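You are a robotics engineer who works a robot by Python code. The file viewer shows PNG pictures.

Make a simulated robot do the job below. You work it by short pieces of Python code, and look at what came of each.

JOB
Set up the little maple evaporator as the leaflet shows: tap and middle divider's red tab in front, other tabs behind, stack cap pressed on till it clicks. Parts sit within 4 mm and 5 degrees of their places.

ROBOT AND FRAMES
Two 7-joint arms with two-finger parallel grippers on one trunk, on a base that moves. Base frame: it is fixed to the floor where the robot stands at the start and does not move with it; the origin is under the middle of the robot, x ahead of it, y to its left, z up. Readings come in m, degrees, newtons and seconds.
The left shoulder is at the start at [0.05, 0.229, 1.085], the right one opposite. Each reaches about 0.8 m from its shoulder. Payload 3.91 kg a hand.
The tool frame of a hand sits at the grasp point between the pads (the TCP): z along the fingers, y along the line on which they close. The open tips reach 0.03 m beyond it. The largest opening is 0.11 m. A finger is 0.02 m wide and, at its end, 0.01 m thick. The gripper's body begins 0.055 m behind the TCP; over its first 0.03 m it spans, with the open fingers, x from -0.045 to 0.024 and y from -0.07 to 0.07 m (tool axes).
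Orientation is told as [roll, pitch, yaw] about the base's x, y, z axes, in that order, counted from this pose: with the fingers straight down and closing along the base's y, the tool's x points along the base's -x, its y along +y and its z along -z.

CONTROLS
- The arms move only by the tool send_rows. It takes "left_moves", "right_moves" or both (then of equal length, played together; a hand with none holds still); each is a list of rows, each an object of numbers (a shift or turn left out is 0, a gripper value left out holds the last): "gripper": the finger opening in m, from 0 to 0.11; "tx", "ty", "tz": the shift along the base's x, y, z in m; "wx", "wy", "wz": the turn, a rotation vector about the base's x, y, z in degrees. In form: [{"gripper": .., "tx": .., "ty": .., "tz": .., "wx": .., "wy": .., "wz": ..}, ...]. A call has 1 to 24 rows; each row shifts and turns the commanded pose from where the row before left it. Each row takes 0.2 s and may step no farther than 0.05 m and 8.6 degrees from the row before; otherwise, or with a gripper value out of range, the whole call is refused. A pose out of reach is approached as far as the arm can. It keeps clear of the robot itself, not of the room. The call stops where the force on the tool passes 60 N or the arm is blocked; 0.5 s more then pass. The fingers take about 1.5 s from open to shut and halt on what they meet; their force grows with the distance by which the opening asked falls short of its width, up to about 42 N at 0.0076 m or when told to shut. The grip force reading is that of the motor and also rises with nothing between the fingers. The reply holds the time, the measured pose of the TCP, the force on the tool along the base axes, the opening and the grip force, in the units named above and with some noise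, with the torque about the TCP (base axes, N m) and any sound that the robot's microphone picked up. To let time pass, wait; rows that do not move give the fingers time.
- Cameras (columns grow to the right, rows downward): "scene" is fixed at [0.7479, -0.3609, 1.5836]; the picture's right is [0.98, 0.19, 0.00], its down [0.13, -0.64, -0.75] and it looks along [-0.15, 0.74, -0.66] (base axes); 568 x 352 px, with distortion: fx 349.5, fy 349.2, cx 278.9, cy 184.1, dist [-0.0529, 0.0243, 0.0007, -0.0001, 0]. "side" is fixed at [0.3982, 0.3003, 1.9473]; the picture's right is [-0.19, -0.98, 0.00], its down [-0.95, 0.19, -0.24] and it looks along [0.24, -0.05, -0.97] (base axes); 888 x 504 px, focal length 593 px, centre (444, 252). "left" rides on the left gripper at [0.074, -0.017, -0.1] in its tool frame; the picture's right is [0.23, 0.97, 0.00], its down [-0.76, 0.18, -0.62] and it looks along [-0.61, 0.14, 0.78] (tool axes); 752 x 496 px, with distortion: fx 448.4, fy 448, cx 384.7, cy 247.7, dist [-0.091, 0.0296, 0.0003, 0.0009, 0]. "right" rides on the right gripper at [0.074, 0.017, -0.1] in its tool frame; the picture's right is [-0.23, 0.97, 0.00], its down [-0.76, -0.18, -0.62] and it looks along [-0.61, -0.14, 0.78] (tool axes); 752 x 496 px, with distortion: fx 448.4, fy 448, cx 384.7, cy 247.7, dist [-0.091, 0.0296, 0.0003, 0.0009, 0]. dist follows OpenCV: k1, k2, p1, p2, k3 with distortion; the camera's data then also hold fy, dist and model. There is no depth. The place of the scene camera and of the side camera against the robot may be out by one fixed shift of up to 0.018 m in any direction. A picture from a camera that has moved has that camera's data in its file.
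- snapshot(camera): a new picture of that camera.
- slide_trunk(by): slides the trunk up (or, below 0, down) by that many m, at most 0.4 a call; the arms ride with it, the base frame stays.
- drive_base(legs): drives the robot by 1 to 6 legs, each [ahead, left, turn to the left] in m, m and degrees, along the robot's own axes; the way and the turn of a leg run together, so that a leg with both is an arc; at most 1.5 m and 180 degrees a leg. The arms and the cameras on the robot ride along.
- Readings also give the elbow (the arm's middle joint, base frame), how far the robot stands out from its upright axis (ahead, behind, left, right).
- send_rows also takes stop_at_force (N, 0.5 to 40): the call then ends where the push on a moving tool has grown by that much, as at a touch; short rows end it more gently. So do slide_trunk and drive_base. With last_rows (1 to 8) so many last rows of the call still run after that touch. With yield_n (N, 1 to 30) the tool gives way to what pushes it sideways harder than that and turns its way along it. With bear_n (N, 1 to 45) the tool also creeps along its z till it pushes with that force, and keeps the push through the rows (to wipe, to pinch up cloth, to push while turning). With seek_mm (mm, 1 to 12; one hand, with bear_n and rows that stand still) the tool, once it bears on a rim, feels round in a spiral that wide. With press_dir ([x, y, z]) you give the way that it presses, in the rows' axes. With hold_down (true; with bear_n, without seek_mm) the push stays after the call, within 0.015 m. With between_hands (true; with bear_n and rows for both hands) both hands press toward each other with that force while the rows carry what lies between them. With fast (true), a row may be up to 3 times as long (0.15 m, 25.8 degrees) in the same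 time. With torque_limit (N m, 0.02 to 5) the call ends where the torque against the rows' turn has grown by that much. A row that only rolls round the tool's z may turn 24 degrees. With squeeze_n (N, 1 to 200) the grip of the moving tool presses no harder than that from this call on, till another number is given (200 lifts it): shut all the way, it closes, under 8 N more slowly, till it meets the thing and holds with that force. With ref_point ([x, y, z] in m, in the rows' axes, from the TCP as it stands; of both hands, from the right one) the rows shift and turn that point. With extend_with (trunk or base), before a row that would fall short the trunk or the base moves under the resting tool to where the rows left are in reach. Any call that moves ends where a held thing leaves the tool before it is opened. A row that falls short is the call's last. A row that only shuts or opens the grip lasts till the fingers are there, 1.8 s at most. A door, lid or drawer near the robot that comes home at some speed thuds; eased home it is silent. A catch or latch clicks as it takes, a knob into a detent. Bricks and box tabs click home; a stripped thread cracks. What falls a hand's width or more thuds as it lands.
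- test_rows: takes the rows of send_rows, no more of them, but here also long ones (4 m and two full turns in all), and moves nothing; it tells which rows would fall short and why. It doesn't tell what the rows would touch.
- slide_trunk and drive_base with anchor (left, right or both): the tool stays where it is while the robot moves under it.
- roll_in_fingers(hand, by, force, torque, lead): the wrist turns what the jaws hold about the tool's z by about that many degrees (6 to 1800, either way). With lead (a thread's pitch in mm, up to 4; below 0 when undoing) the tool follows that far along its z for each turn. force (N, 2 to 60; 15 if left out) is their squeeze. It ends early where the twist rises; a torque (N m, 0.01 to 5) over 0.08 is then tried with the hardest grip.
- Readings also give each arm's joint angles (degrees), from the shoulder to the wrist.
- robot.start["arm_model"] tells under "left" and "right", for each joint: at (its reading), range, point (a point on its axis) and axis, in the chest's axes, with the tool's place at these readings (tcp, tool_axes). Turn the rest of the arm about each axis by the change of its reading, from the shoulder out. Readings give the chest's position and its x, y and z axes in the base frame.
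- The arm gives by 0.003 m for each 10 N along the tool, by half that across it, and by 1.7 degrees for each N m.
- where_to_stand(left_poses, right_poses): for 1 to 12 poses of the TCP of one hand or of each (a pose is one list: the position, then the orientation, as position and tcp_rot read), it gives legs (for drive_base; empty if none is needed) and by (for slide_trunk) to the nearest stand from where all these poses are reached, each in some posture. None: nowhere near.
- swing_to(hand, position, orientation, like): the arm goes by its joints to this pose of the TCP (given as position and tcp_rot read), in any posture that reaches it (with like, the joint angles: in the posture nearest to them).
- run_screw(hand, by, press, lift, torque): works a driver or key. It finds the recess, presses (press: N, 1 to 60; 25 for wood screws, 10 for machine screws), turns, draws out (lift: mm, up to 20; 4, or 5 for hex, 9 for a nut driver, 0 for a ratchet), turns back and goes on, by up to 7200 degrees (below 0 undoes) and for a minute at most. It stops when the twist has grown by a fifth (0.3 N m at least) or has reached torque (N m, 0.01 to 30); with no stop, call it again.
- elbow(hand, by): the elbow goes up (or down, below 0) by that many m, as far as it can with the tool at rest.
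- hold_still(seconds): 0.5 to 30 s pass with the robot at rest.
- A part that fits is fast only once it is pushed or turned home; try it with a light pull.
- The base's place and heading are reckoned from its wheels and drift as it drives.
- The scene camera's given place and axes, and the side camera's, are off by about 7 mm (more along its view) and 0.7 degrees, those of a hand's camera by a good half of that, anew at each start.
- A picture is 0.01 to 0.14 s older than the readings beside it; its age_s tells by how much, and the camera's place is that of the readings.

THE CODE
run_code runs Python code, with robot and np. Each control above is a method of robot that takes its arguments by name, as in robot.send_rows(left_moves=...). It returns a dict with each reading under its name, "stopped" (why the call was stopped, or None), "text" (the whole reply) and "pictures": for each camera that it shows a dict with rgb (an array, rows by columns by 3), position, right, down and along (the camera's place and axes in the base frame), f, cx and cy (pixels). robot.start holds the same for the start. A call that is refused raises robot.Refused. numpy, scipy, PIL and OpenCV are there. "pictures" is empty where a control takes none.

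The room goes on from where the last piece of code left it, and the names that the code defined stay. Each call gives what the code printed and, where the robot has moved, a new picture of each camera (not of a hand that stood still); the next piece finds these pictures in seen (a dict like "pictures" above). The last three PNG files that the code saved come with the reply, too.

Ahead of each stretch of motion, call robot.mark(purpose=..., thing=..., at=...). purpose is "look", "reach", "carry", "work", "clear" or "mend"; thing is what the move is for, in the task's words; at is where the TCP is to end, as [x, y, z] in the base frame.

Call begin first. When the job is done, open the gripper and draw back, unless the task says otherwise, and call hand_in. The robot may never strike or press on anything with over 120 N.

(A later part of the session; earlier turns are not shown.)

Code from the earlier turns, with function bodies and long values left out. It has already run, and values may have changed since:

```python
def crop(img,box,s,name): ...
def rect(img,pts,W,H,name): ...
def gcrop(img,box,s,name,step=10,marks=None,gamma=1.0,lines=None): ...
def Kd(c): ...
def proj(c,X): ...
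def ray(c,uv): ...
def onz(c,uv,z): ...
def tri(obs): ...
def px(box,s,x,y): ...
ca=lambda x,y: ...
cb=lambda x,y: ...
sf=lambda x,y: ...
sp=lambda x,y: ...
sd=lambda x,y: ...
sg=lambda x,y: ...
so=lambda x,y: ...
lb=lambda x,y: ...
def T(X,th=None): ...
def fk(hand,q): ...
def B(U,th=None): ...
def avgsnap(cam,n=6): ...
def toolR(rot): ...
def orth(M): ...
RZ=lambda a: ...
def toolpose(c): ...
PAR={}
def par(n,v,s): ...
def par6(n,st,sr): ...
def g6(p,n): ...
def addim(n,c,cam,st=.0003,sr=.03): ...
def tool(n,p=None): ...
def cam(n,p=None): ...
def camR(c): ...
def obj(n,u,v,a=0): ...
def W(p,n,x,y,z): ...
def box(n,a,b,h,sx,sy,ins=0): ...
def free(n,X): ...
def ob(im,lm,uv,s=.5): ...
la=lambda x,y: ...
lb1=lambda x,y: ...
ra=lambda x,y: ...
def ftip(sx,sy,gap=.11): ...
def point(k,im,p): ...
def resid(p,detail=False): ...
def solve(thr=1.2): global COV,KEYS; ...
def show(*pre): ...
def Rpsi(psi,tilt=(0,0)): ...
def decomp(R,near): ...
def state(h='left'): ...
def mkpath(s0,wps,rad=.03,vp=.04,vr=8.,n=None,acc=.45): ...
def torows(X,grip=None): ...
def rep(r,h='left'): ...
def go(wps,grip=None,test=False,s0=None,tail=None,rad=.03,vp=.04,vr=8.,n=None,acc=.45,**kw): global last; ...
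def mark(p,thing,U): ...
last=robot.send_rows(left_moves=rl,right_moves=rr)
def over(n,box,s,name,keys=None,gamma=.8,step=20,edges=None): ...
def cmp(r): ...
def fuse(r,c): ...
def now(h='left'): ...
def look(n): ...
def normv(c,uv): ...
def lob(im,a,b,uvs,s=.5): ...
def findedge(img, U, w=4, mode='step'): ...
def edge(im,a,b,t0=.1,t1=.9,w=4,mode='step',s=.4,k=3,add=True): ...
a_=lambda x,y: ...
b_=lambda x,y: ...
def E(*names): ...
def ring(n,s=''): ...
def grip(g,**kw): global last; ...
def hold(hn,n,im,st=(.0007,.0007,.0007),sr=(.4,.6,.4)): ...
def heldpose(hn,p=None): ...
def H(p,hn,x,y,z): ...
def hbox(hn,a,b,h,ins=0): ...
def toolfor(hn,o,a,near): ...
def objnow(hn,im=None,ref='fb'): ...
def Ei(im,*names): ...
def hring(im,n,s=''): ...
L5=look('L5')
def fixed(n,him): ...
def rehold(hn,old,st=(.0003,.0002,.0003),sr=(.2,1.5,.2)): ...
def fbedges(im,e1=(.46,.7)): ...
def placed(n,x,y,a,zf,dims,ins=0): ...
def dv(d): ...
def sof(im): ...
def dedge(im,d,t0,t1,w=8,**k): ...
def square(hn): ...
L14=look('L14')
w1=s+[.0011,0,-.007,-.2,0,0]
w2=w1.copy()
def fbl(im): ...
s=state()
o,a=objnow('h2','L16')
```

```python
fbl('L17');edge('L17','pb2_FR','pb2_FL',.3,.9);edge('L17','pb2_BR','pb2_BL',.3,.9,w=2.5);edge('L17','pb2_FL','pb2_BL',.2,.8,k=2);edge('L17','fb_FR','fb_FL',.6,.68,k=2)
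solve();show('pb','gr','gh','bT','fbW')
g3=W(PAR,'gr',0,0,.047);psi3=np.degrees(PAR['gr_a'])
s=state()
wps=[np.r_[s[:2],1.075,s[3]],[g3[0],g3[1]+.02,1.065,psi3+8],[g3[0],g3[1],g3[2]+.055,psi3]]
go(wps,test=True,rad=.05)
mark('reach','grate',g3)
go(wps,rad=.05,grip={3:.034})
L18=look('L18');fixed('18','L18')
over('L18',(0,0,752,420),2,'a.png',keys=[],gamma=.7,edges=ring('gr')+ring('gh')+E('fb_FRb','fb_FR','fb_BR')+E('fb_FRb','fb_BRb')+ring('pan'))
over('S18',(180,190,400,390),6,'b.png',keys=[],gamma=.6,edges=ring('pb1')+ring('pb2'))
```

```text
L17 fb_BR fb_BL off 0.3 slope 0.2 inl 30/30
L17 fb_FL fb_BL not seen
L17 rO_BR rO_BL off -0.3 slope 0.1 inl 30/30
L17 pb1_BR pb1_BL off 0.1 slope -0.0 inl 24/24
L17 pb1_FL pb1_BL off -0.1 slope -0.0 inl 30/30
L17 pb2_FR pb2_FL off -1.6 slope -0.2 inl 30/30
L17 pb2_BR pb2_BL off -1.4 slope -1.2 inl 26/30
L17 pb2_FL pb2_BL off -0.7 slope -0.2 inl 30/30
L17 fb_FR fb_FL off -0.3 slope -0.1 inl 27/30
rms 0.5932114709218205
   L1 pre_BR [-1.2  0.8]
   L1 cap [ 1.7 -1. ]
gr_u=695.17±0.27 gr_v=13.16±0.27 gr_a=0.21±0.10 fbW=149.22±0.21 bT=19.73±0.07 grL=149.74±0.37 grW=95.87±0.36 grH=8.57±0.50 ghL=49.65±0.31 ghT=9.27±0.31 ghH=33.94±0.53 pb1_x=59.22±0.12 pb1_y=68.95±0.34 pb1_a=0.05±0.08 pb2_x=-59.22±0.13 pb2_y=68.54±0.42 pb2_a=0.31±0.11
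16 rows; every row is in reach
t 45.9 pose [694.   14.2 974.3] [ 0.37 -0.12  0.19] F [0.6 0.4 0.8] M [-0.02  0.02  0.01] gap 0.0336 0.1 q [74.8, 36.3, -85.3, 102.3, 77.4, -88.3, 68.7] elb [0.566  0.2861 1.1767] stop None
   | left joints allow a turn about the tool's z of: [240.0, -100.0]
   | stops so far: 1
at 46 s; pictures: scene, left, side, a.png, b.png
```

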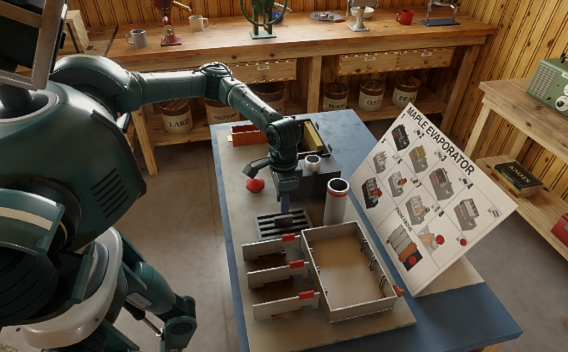

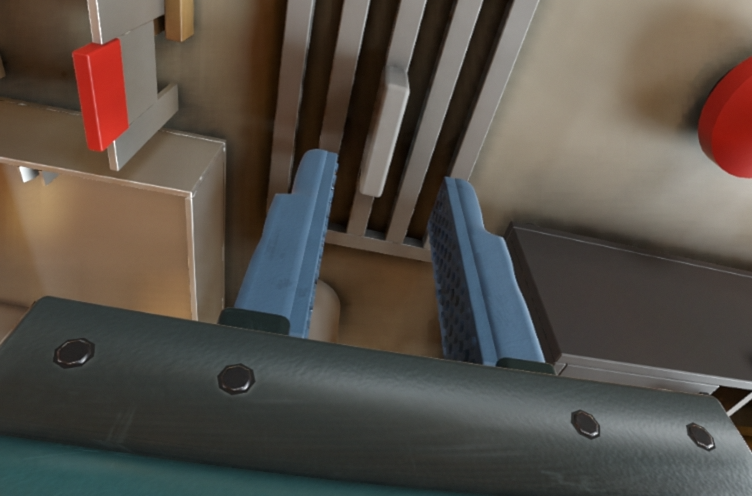

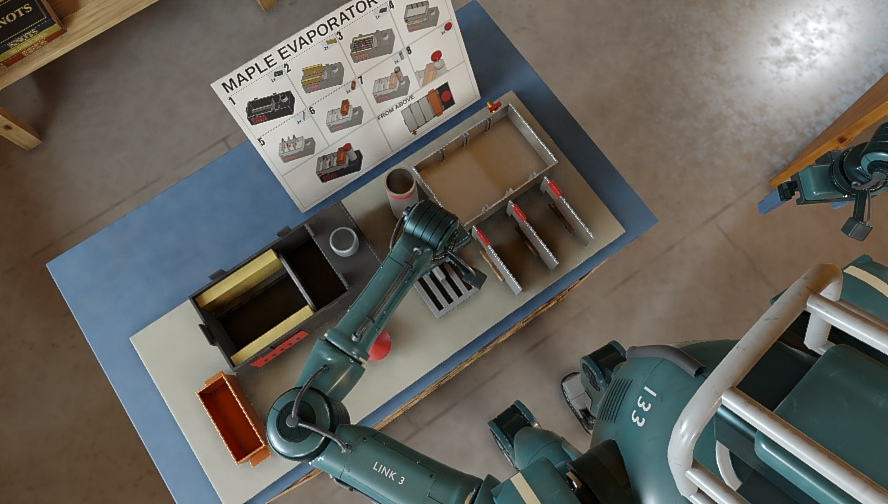

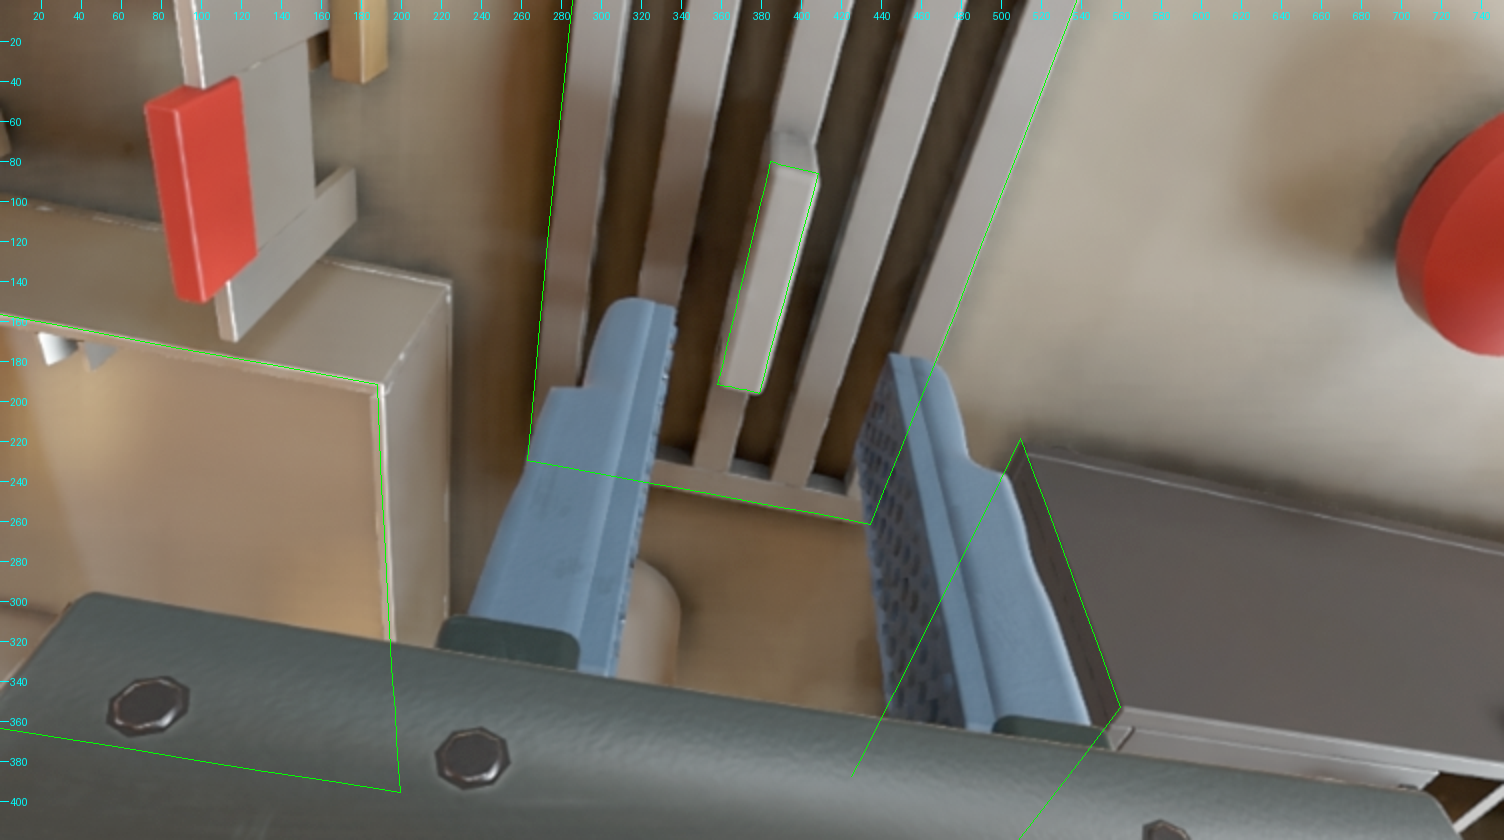

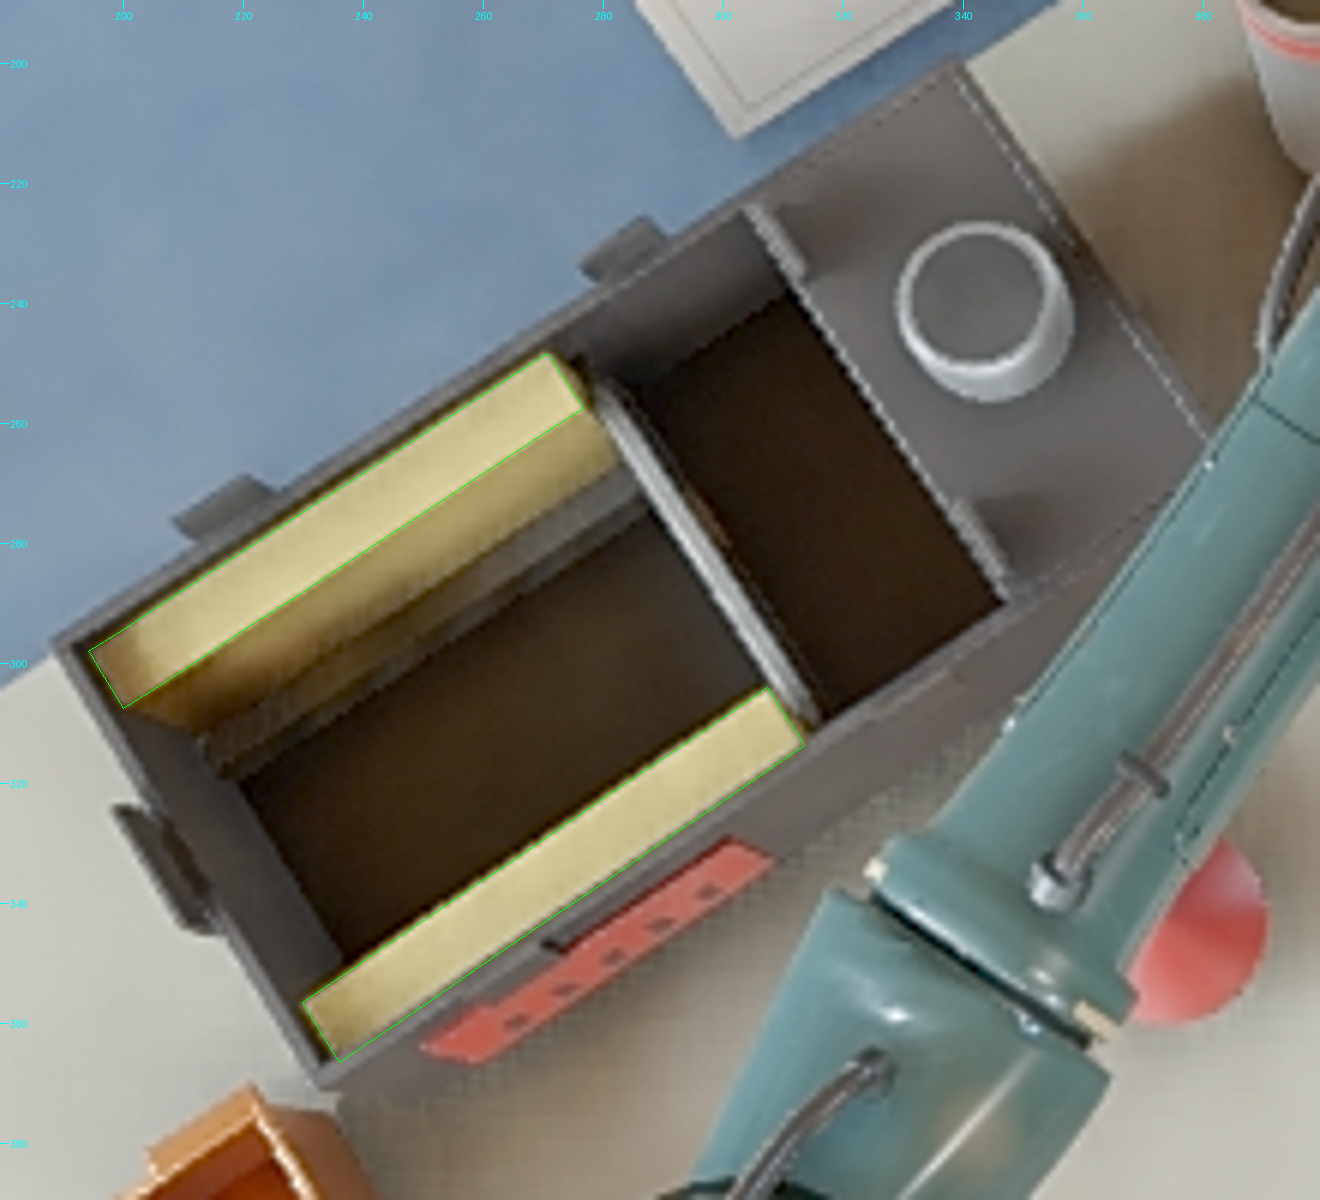

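```python
edge('L18','gr_FR','gr_BR',.25,.8);edge('L18','gr_FL','gr_BL',.1,.6);edge('L18','gr_BR','gr_BL',.4,.95);edge('L18','gh_FL','gh_BL',.1,.9,w=2.5,k=2);edge('L18','fb_FR','fb_FL',.02,.28,w=3)
ob('L18','d1_B',(229/2-.5,341/2-.5),.7);ob('L18','pan_FL',(379/2-.5,388/2-.5),.7);ob('L18','fb_FRb',(1021/2-.5,442/2-.5),.8)
for a,b in(('pb2_BR','pb2_BL'),('pb2_FR','pb2_BR'),('pb2_FL','pb2_BL'),('pb1_BR','pb1_BL')): edge('S18',a,b,.15,.85,w=1.5,s=.5,k=2)
solve();show('gr','pb','imL18')
g3=W(PAR,'gr',0,0,.0475);psi3=np.degrees(PAR['gr_a'])
go([[*g3,psi3]],s0=sof('L18'),vp=.02);print(g3)
L19=look('L19');edge('L19','gr_FR','gr_BR',.25,.55,w=5);edge('L19','gr_FL','gr_BL',.1,.45,w=5);edge('L19','gr_BR','gr_BL',.4,.9,w=5);solve()
t,R=tool('L19');off=R.T@(W(PAR,'gr',0,0,0)-t);print(off)
if abs(off[1])<.002 and not last['stopped']:
    grip(0);L20=look('L20');over('L20',(0,0,752,420),2,'a.png',keys=[],edges=ring('gr')+ring('gh'))
```

```text
L18 gr_FR gr_BR off -1.2 slope 0.7 inl 30/30
L18 gr_FL gr_BL off -1.0 slope 0.1 inl 30/30
L18 gr_BR gr_BL off 1.1 slope 0.0 inl 30/30
L18 gh_FL gh_BL off -1.7 slope 0.3 inl 30/30
L18 fb_FR fb_FL off -0.5 slope 0.3 inl 30/30
S18 pb2_BR pb2_BL off 0.2 slope 0.1 inl 30/30
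S18 pb2_FR pb2_BR off -0.2 slope -0.1 inl 30/30
S18 pb2_FL pb2_BL off -0.2 slope 0.1 inl 30/30
S18 pb1_BR pb1_BL off 0.2 slope -0.1 inl 30/30
rms 0.5985128508532735
   S0 d1_B [-0.5 -1.3]
   L1 pre_BR [-1.2  0.8]
   L1 cap [ 1.7 -1. ]
gr_u=695.13±0.26 gr_v=13.31±0.23 gr_a=0.17±0.09 grL=149.77±0.35 grW=95.71±0.23 grH=8.89±0.47 pb1_x=59.26±0.11 pb1_y=68.92±0.30 pb1_a=0.06±0.08 pb2_x=-59.27±0.12 pb2_y=68.66±0.30 pb2_a=0.30±0.11 imL18_t0=-0.37±0.30 imL18_r0=0.02±0.05 imL18_t1=-0.39±0.24 imL18_r1=0.03±0.05 imL18_t2=0.10±0.29 imL18_r2=-0.01±0.04
t 47.7 pose [695.9  13.9 918.6] [-0.08  0.22 -0.33] F [ 0.6 -0.1  0.5] M [ 0.01 -0.04  0.02] gap 0.0336 0.0 q [69.4, 34.7, -88.0, 98.3, 71.4, -82.9, 67.1] elb [0.5642 0.2818 1.1492] stop None
   | left joints allow a turn about the tool's z of: [240.0, -110.0]
   | stops so far: 1
[0.6951 0.0133 0.9187]
L19 gr_FR gr_BR off -1.8 slope 1.0 inl 29/30
L19 gr_FL gr_BL off -2.2 slope 0.4 inl 30/30
L19 gr_BR gr_BL off 0.4 slope 0.1 inl 30/30
rms 0.5963158265943287
   S0 d1_B [-0.5 -1.3]
   L1 pre_BR [-1.2  0.8]
   L1 cap [ 1.7 -1. ]
[ 0.001  -0.0001  0.0471]
t 48.5 pose [696.9  14.6 917.9] [-0.09  0.14 -0.34] F [-0.1 -1.   0. ] M [-0.04  0.01 -0.02] gap 0.0097 41.8 q [69.4, 34.8, -88.0, 98.3, 71.4, -82.8, 67.0] elb [0.56   0.2788 1.1516] stop None
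   | left_mean force: [0.08, -0.23, -0.14]
   | right_mean force: [-0.17, -0.22, -0.05]
   | left joints allow a turn about the tool's z of: [240.0, -110.0]
   | stops so far: 1
at 49 s; pictures: scene, left, side, a.png
```

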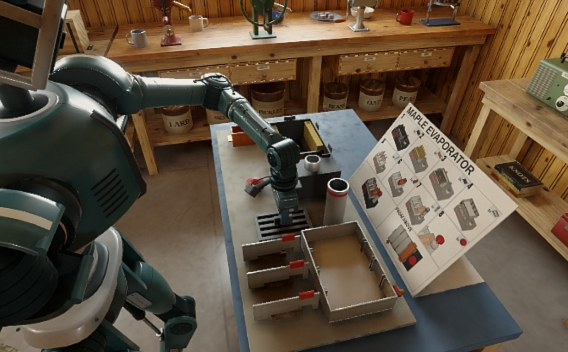

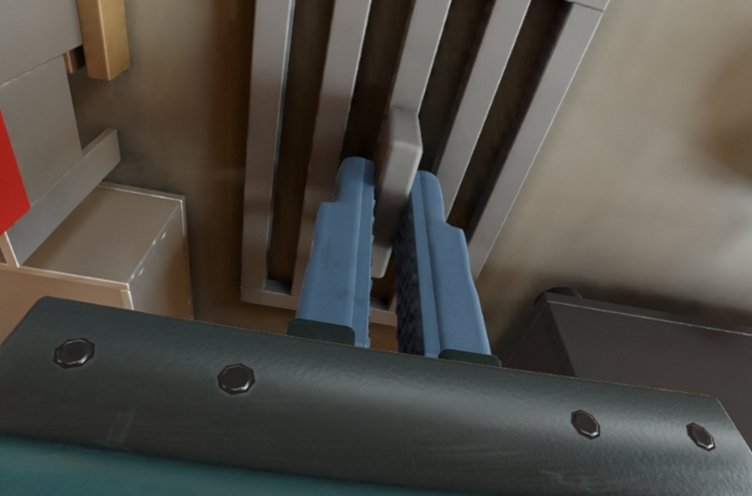

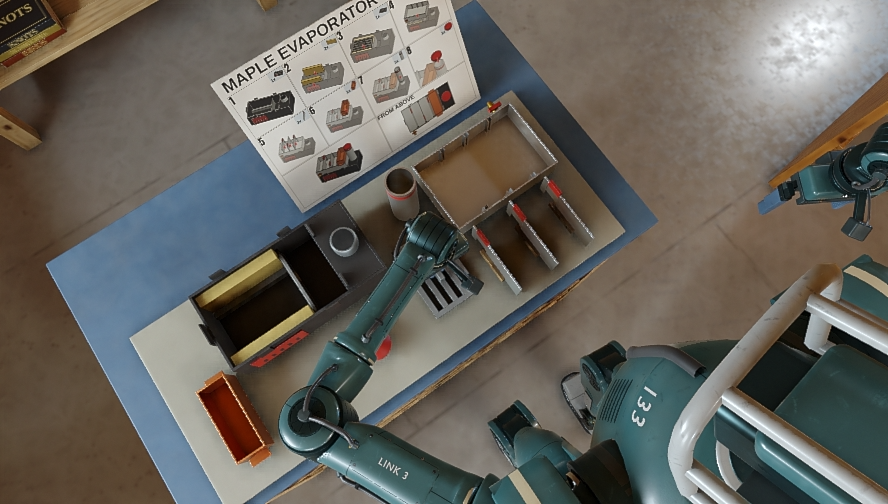

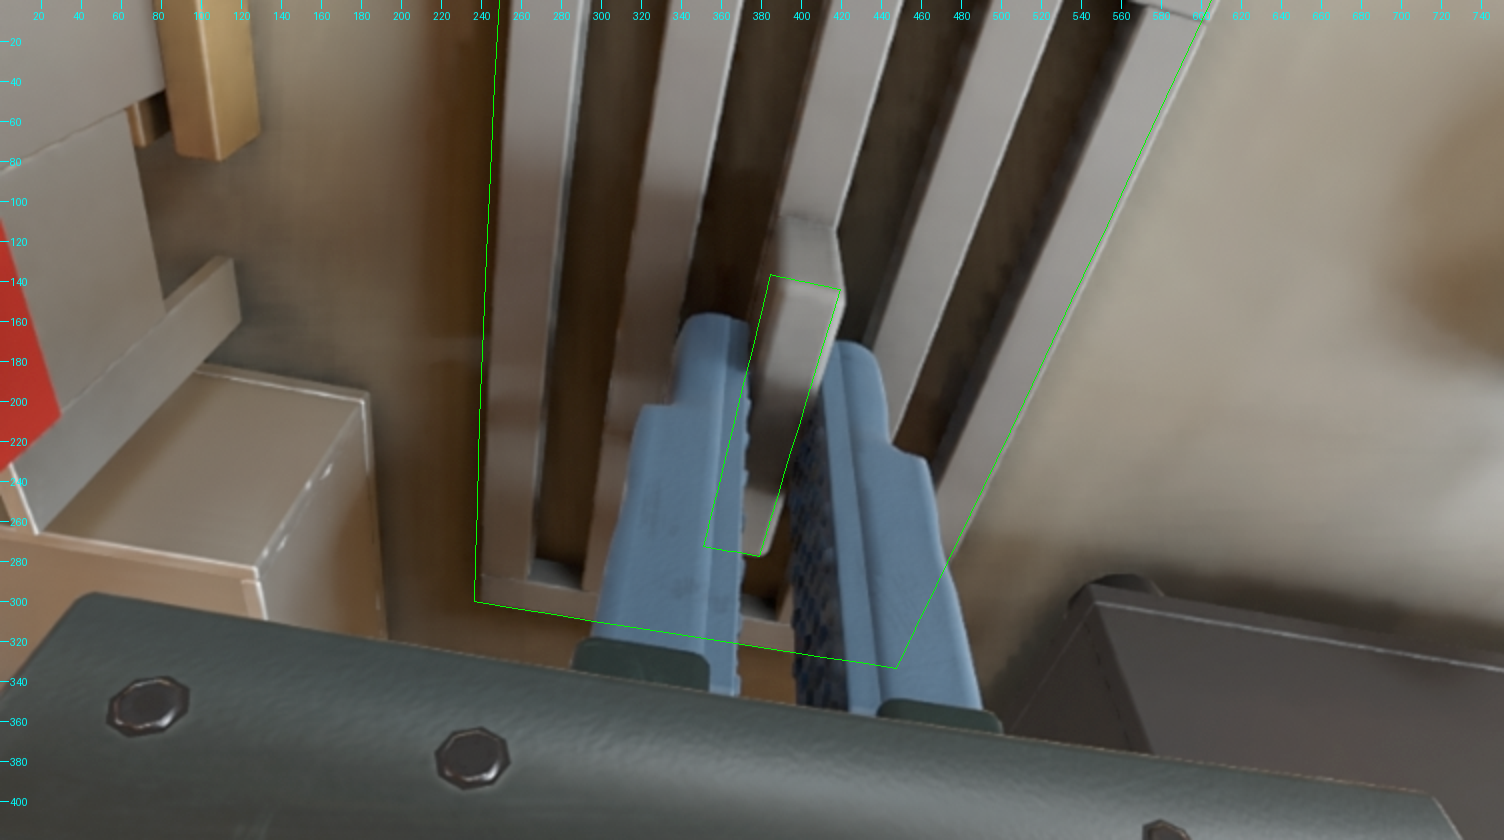

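```python
hold('h3','gr','L19',st=(.0005,.0003,.0005),sr=(.2,.4,.15));square('h3');hbox('h3','grL','grW','grH')
tg=toolfor('h3',W(PAR,'fb',0,.0688,.112),PAR['fb_a']+np.radians(.17)-np.pi/2,-90);print(tg)
s=state()
wps=[np.r_[s[:2],1.085,s[3:]],np.r_[tg[0]-.003,tg[1]-.008,1.075,tg[3:]],tg]
go(wps,test=True,rad=[.05,.03])
mark('carry','grate',tg-[0,0,.07,0,0,0])
go(wps,rad=[.05,.03],vp=.044)
L21=look('L21');fixed('21','L21');over('L21',(0,0,752,420),2,'a.png',keys=[],gamma=.7,edges=ring('fb')+ring('pb1')+ring('pb2')+ring('br')+hring('L21','h3'))
over('S21',(180,220,340,390),7,'c.png',keys=[],edges=hring('S21','h3'),gamma=.6)
```

```text
held [ 1.0494 -0.1444 47.1441]
[  0.8023   0.3053   1.0304 -89.6299  -0.3244  -0.0021]
18 rows; every row is in reach
t 52.4 pose [ 801.7  305.4 1029.2] [-89.54  -0.18  -0.03] F [-0.2  0.8 -6.1] M [ 0.01 -0.01 -0.02] gap 0.0096 41.7 q [83.0, 55.7, -82.7, 68.7, 85.9, -89.9, -74.1] elb [0.5043 0.3648 1.2225] stop None
   | left joints allow a turn about the tool's z of: [90.0, -240.0]
   | stops so far: 1
at 52 s; pictures: scene, left, side, a.png, c.png
```

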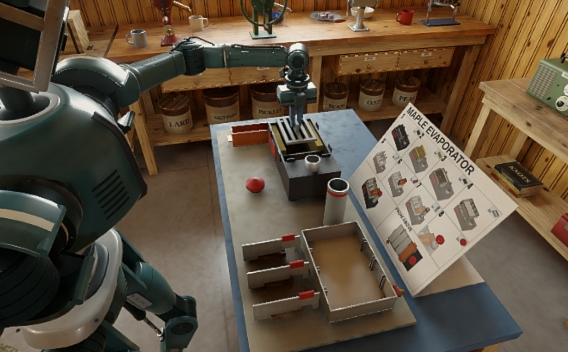

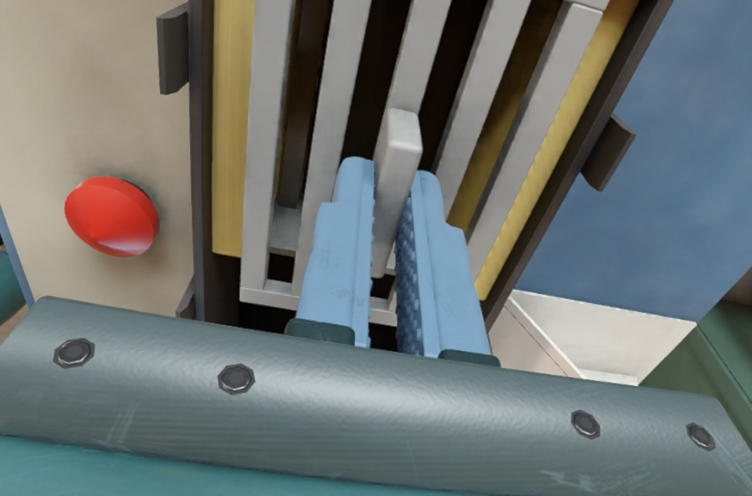

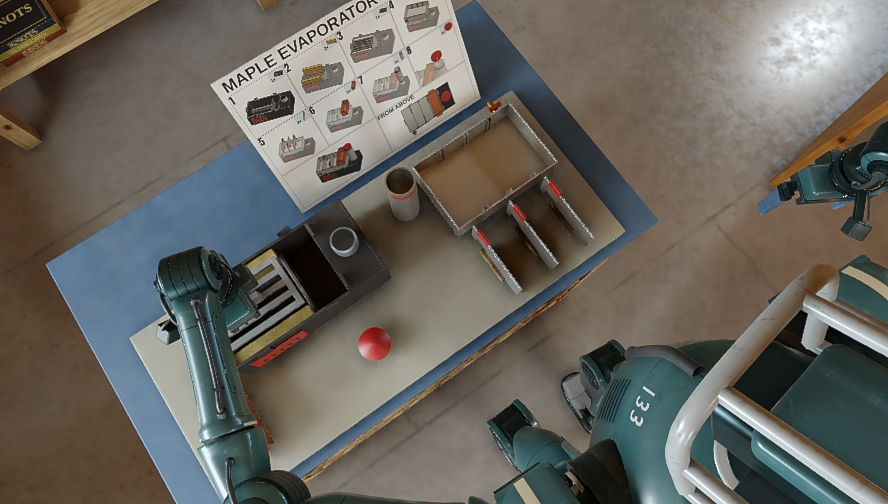

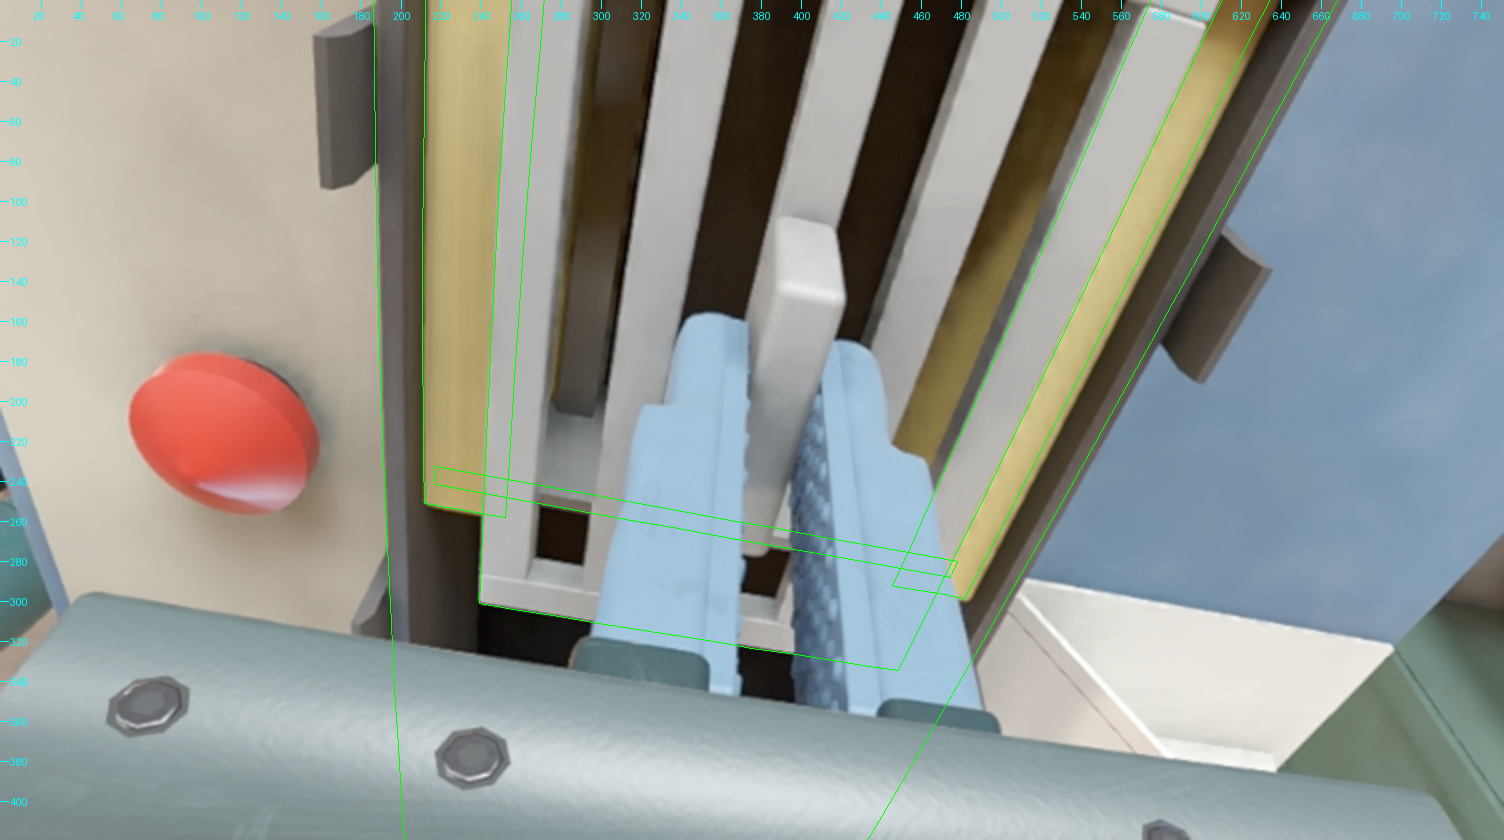

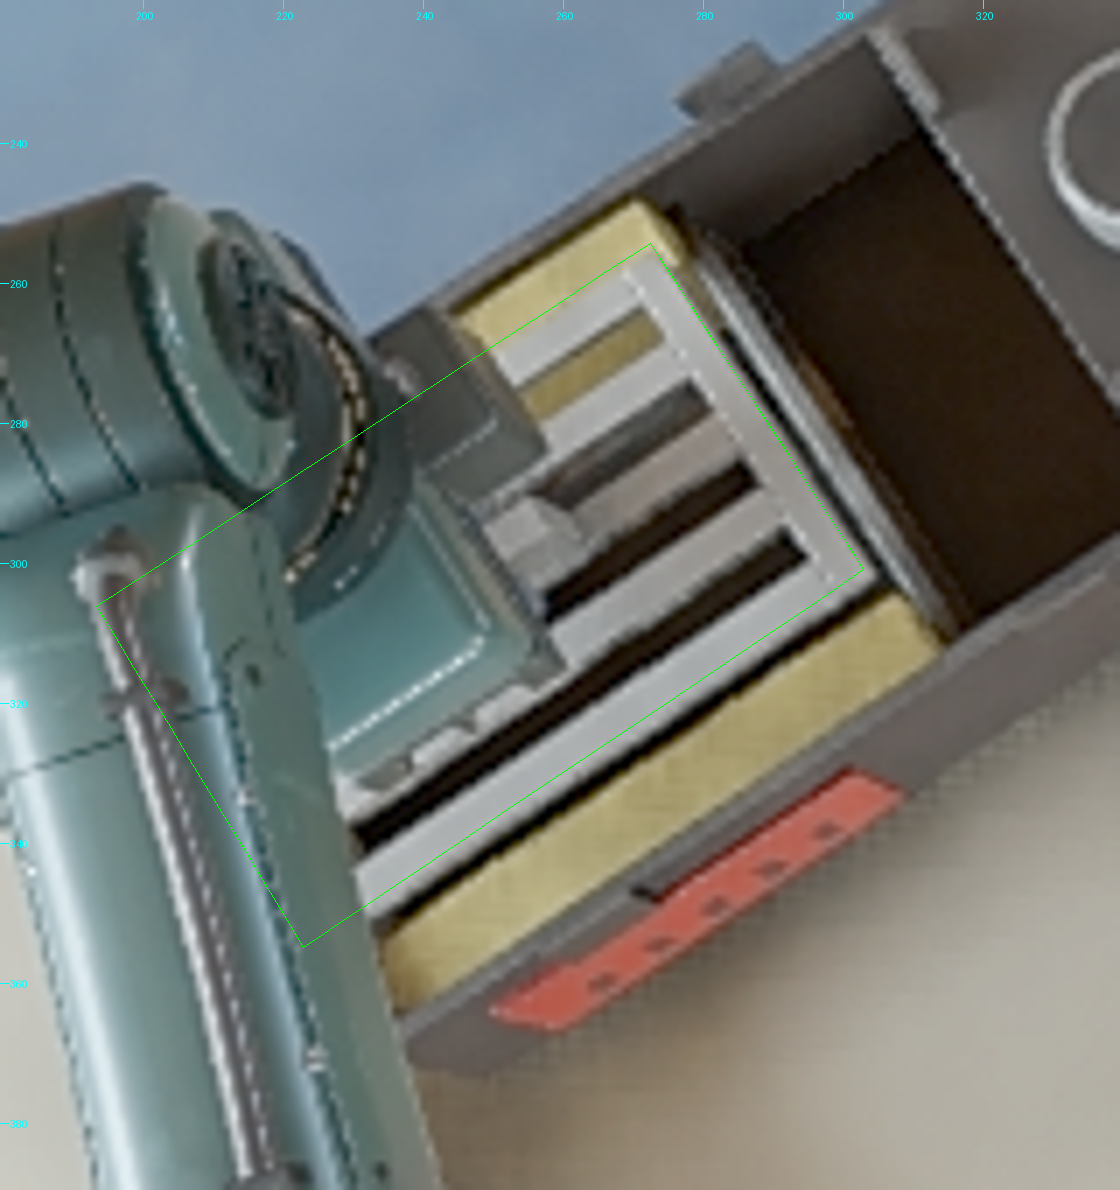

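```python
def fbr(im):
    edge(im,'fb_FR','fb_FL',.45,.7,w=3);edge(im,'fb_BR','fb_BL',.5,.7,w=3);edge(im,'pb2_FR','pb2_FL',.05,.75,w=3);edge(im,'pb1_BR','pb1_BL',.15,.8,w=3);edge(im,'pb2_FR','pb2_BR',.1,.6,k=2)
fbr('L21');edge('L21','h3_FR','h3_BR',.3,.97,w=3);edge('L21','h3_FL','h3_BL',.1,.65,w=3);edge('L21','h3_BR','h3_BL',.03,.25,w=3,k=2)
edge('S21','h3_BR','h3_BL',.05,.7,w=1.5,k=2,s=1.)
solve();o,a=objnow('h3','L21');print(o,a);show('h3','pb')
tg=toolfor('h3',W(PAR,'fb',(PAR['pb1_x']+PAR['pb2_x'])/2,.069,.104),PAR['fb_a']+(PAR['pb1_a']+PAR['pb2_a'])/2-np.pi/2,-90);s=sof('L21');print(tg-s)
if np.abs(tg-s)[:2].max()<.003:
    w2=tg.copy();w2[2]-=.104-.040
    go([tg,w2],s0=s,rad=.003,vp=.006,stop_at_force=5)
    L22=look('L22');fixed('22','L22');print(objnow('h3','L22'))
    over('L22',(0,0,752,420),2,'a.png',keys=[],gamma=.7,edges=ring('pb1')+ring('pb2')+ring('br')+hring('L22','h3'))
```

```text
L21 fb_FR fb_FL off 0.6 slope 0.7 inl 29/30
L21 fb_BR fb_BL off 3.0 slope 0.1 inl 30/30
L21 pb2_FR pb2_FL off 1.0 slope 1.4 inl 29/29
L21 pb1_BR pb1_BL off 3.0 slope 0.1 inl 30/30
L21 pb2_FR pb2_BR off 0.9 slope 0.1 inl 30/30
L21 h3_FR h3_BR off 0.3 slope 0.3 inl 30/30
L21 h3_FL h3_BL off 0.8 slope -0.9 inl 30/30
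L21 h3_BR h3_BL off -0.4 slope -0.1 inl 30/30
S21 h3_BR h3_BL off 0.8 slope -0.2 inl 30/30
rms 0.5950194765815611
   S0 d1_B [-0.5 -1.3]
   L1 pre_BR [-1.2  0.8]
   L1 cap [ 1.7 -1. ]
[ -1.3832  68.5866 109.5528] [-89.7394   0.0129  -0.0063]
pb1_x=59.29±0.11 pb1_y=68.86±0.29 pb1_a=0.10±0.07 pb2_x=-59.26±0.10 pb2_y=68.68±0.28 pb2_a=0.20±0.09 h3_t0=0.07±0.37 h3_r0=0.01±0.18 h3_t1=-0.12±0.13 h3_r1=-0.15±0.18 h3_t2=0.11±0.40 h3_r2=0.00±0.08
[ 0.0014  0.0004 -0.0056 -0.1117 -0.0129  0.0066]
t 54.2 pose [ 804.4  304.4 1009.1] [-89.42  -0.31  -0.25] F [-0.2  0.8 -3. ] M [-0.11 -0.14  0.05] gap 0.0096 41.8 q [80.6, 55.0, -82.5, 67.6, 85.3, -87.4, -74.4] elb [0.5081 0.3624 1.2096] stop stopped in row 6 (left hand): the force on the tool changed by as much as was asked; the commanded pose now lies on the row's line, as far along as the tool got
   | left joints allow a turn about the tool's z of: [90.0, -240.0]
   | stops so far: 1
   | stopped in row 6 (left hand): the force on the tool changed by as much as was asked; the commanded pose now lies on the row's line, as far along as the tool got
(array([ 2.0829, 67.8264, 90.4682]), array([-89.6253,  -0.1444,  -0.2401]))
at 54 s; pictures: scene, left, side, a.png
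```

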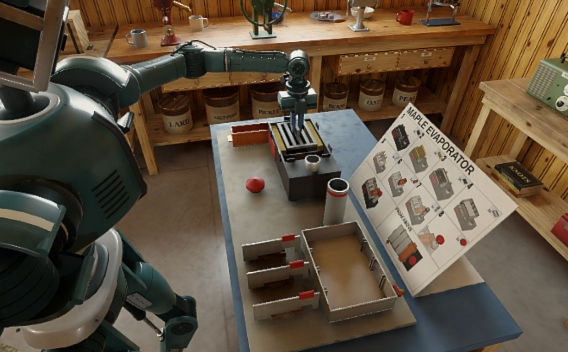

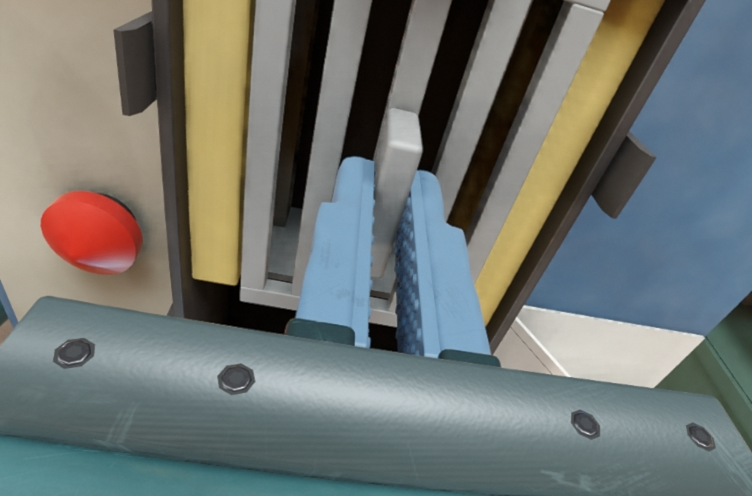

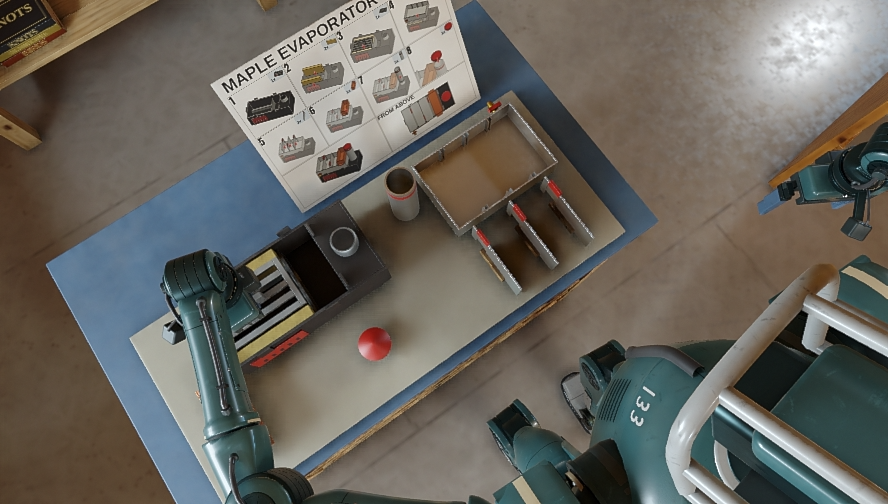

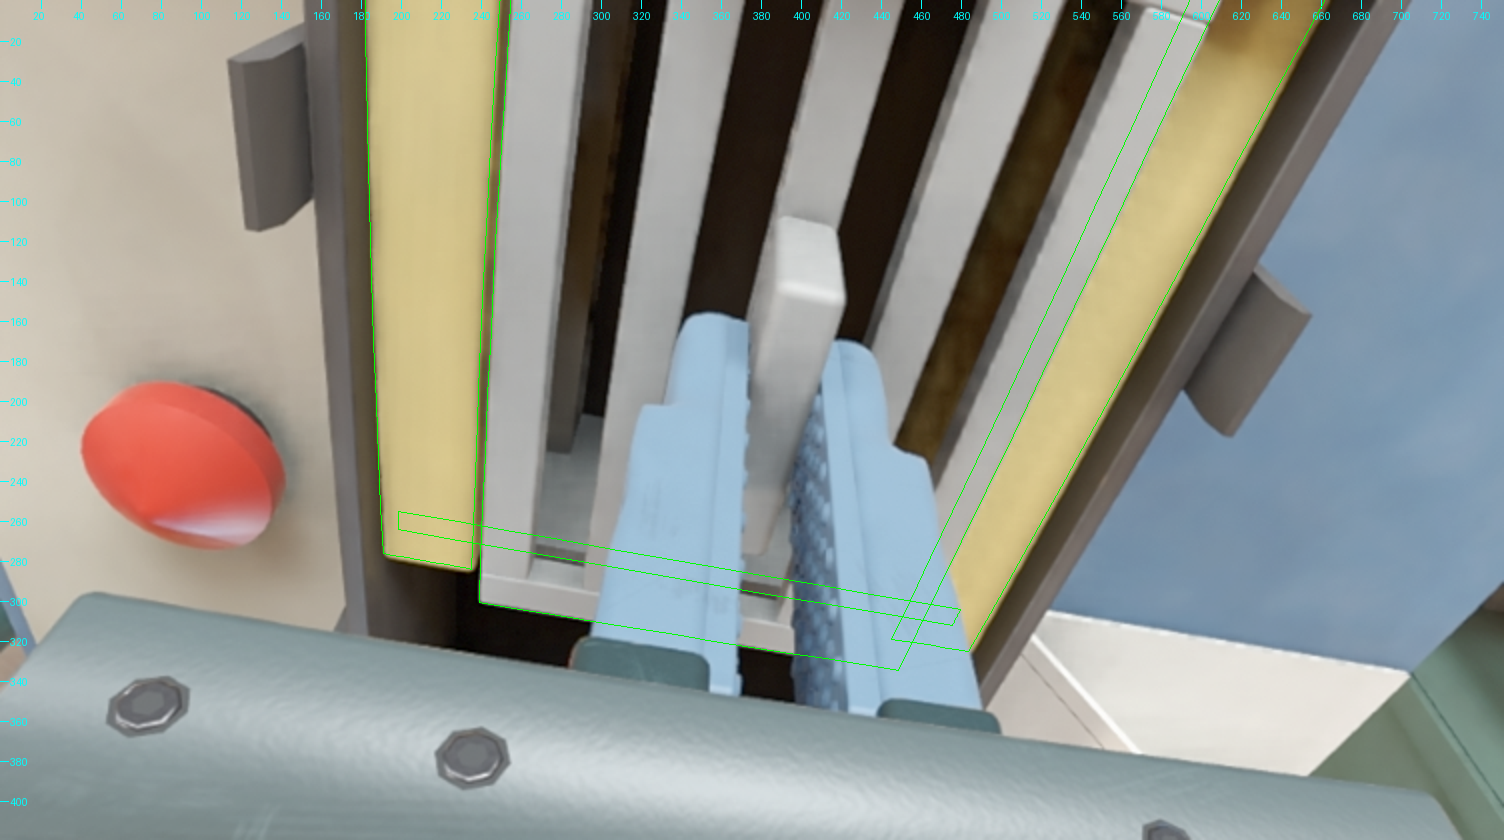

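```python
fbr('L22');solve();o,a=objnow('h3','L22');print(o,a)
s=sof('L22')
w1=s+[-(o[0]-.6)/1000,.0005,.001,-.15,0,0];w2=w1.copy();w2[2]=s[2]-.051
go([w1,w2],s0=s,rad=.0003,vp=.006,stop_at_force=5)
L23=look('L23');fixed('23','L23');print(objnow('h3','L23'))
over('L23',(0,0,752,420),2,'a.png',keys=[],gamma=.7,edges=ring('pb1')+ring('pb2')+ring('br')+hring('L23','h3'))
```

```text
L22 fb_FR fb_FL off 0.7 slope 0.2 inl 30/30
L22 fb_BR fb_BL off 2.0 slope 0.5 inl 30/30
L22 pb2_FR pb2_FL off 0.7 slope -0.3 inl 30/30
L22 pb1_BR pb1_BL off 2.1 slope 0.6 inl 30/30
L22 pb2_FR pb2_BR off 1.5 slope 0.0 inl 30/30
rms 0.5903262596337713
   S0 d1_B [-0.5 -1.3]
   L1 pre_BR [-1.2  0.8]
   L1 cap [ 1.7 -1. ]
[ 1.554  68.0241 89.842 ] [-89.6393  -0.1499  -0.2333]
t 57.1 pose [802.1 305.  959.2] [-89.81  -0.27   0.08] F [ 1.6  0.7 -3.3] M [-0.05  0.06  0.01] gap 0.0096 41.7 q [75.1, 53.7, -82.7, 65.4, 84.2, -82.1, -75.6] elb [0.5093 0.3584 1.1935] stop None
   | left joints allow a turn about the tool's z of: [90.0, -250.0]
   | stops so far: 1
(array([-0.4712, 68.5178, 40.5221]), array([-90.0183,  -0.1015,   0.0885]))
at 57 s; pictures: scene, left, side, a.png
```

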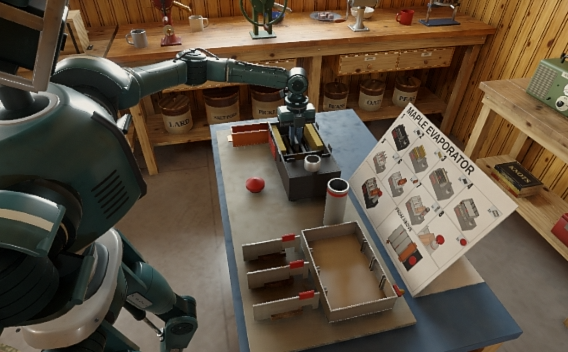

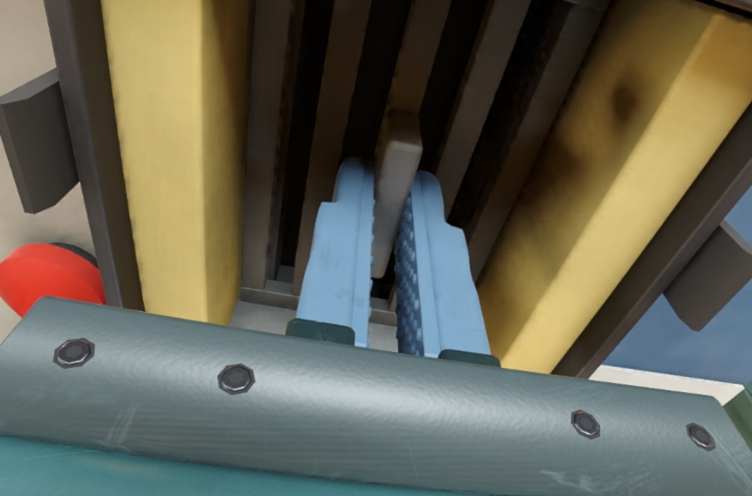

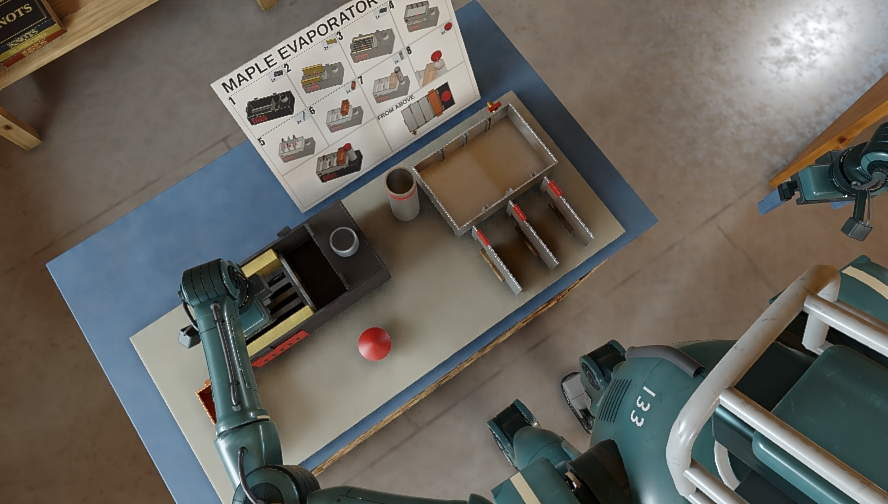

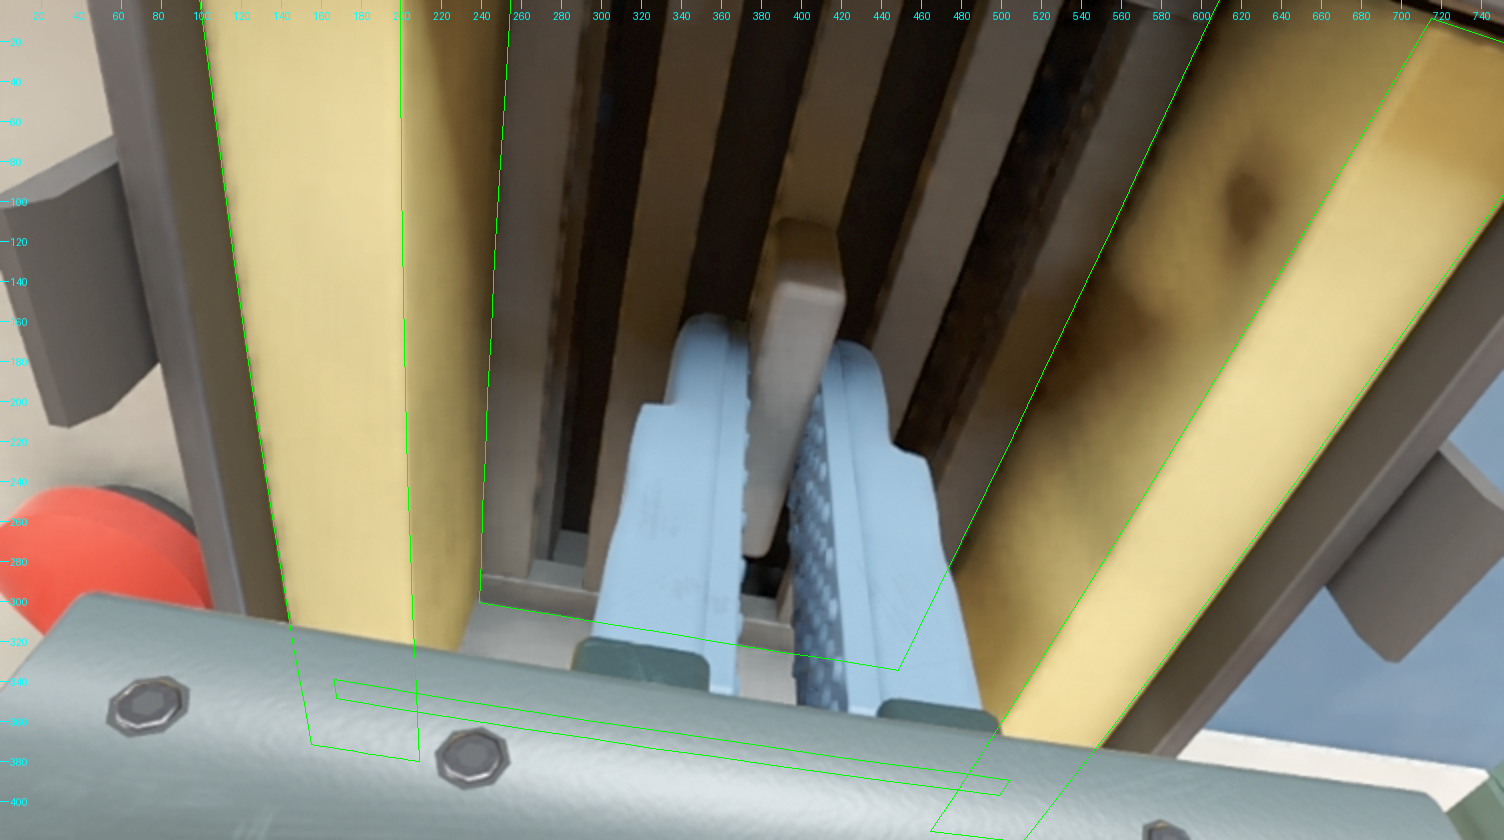

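```python
last=robot.send_rows(left_moves=[dict(tz=-.001)]);rep(last)
mark('clear','grate',state()+[0,0,.12,0,0,0]);grip(.026)
L24=look('L24')
placed('pgr',0,.0688,0,lambda p:p['rH'],('grW','grL','grH'))
over('L24',(0,0,752,420),2,'a.png',keys=[],gamma=.6,edges=ring('pgr'))
cS,cC=cam('S0'),cam('C0')
print('leaflet',tri([(cS,(210,81.5)),(cC,(409.5,101.5))]),tri([(cS,(480.5,97.5)),(cC,(413,297))]),onz(cS,(302.5,212.5),.872))
gcrop(L5['rgb'],(80,170,280,340),7,'b.png',gamma=.7)
gcrop(L14['rgb'],(180,205,310,275),10,'c.png',gamma=.6)
```

```text
t 57.4 pose [802.2 304.9 959.1] [-89.77  -0.28   0.  ] F [-0.4 -0.6 -1.2] M [0.36 0.06 0.02] gap 0.0096 42.0 q [75.1, 53.7, -82.7, 65.5, 84.2, -82.0, -75.5] elb [0.5093 0.3584 1.1935] stop None
   | left joints allow a turn about the tool's z of: [90.0, -250.0]
   | stops so far: 1
t 58.6 pose [802.4 305.1 959.5] [-89.74  -0.29  -0.07] F [-0.6 -0.5  0.6] M [ 0.03 -0.   -0.01] gap 0.0256 0.0 q [75.1, 53.7, -82.6, 65.3, 84.2, -82.0, -75.6] elb [0.5093 0.3584 1.1935] stop None
   | left_mean force: [0.33, -0.17, -1.31]
   | right_mean force: [-0.08, -0.09, 0.04]
   | left joints allow a turn about the tool's z of: [90.0, -250.0]
   | stops so far: 1
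leaflet (array([1.0861, 0.1558, 1.1288]), [array([0.4, 1. ]), array([ 0.5, -0.3])]) (array([ 0.9386, -0.2643,  0.8647]), [array([-0.1, -0.3]), array([-0.2,  0.1])]) [0.9331 0.1559 0.872 ]
at 59 s; pictures: scene, left, side, a.png, b.png, c.png
```

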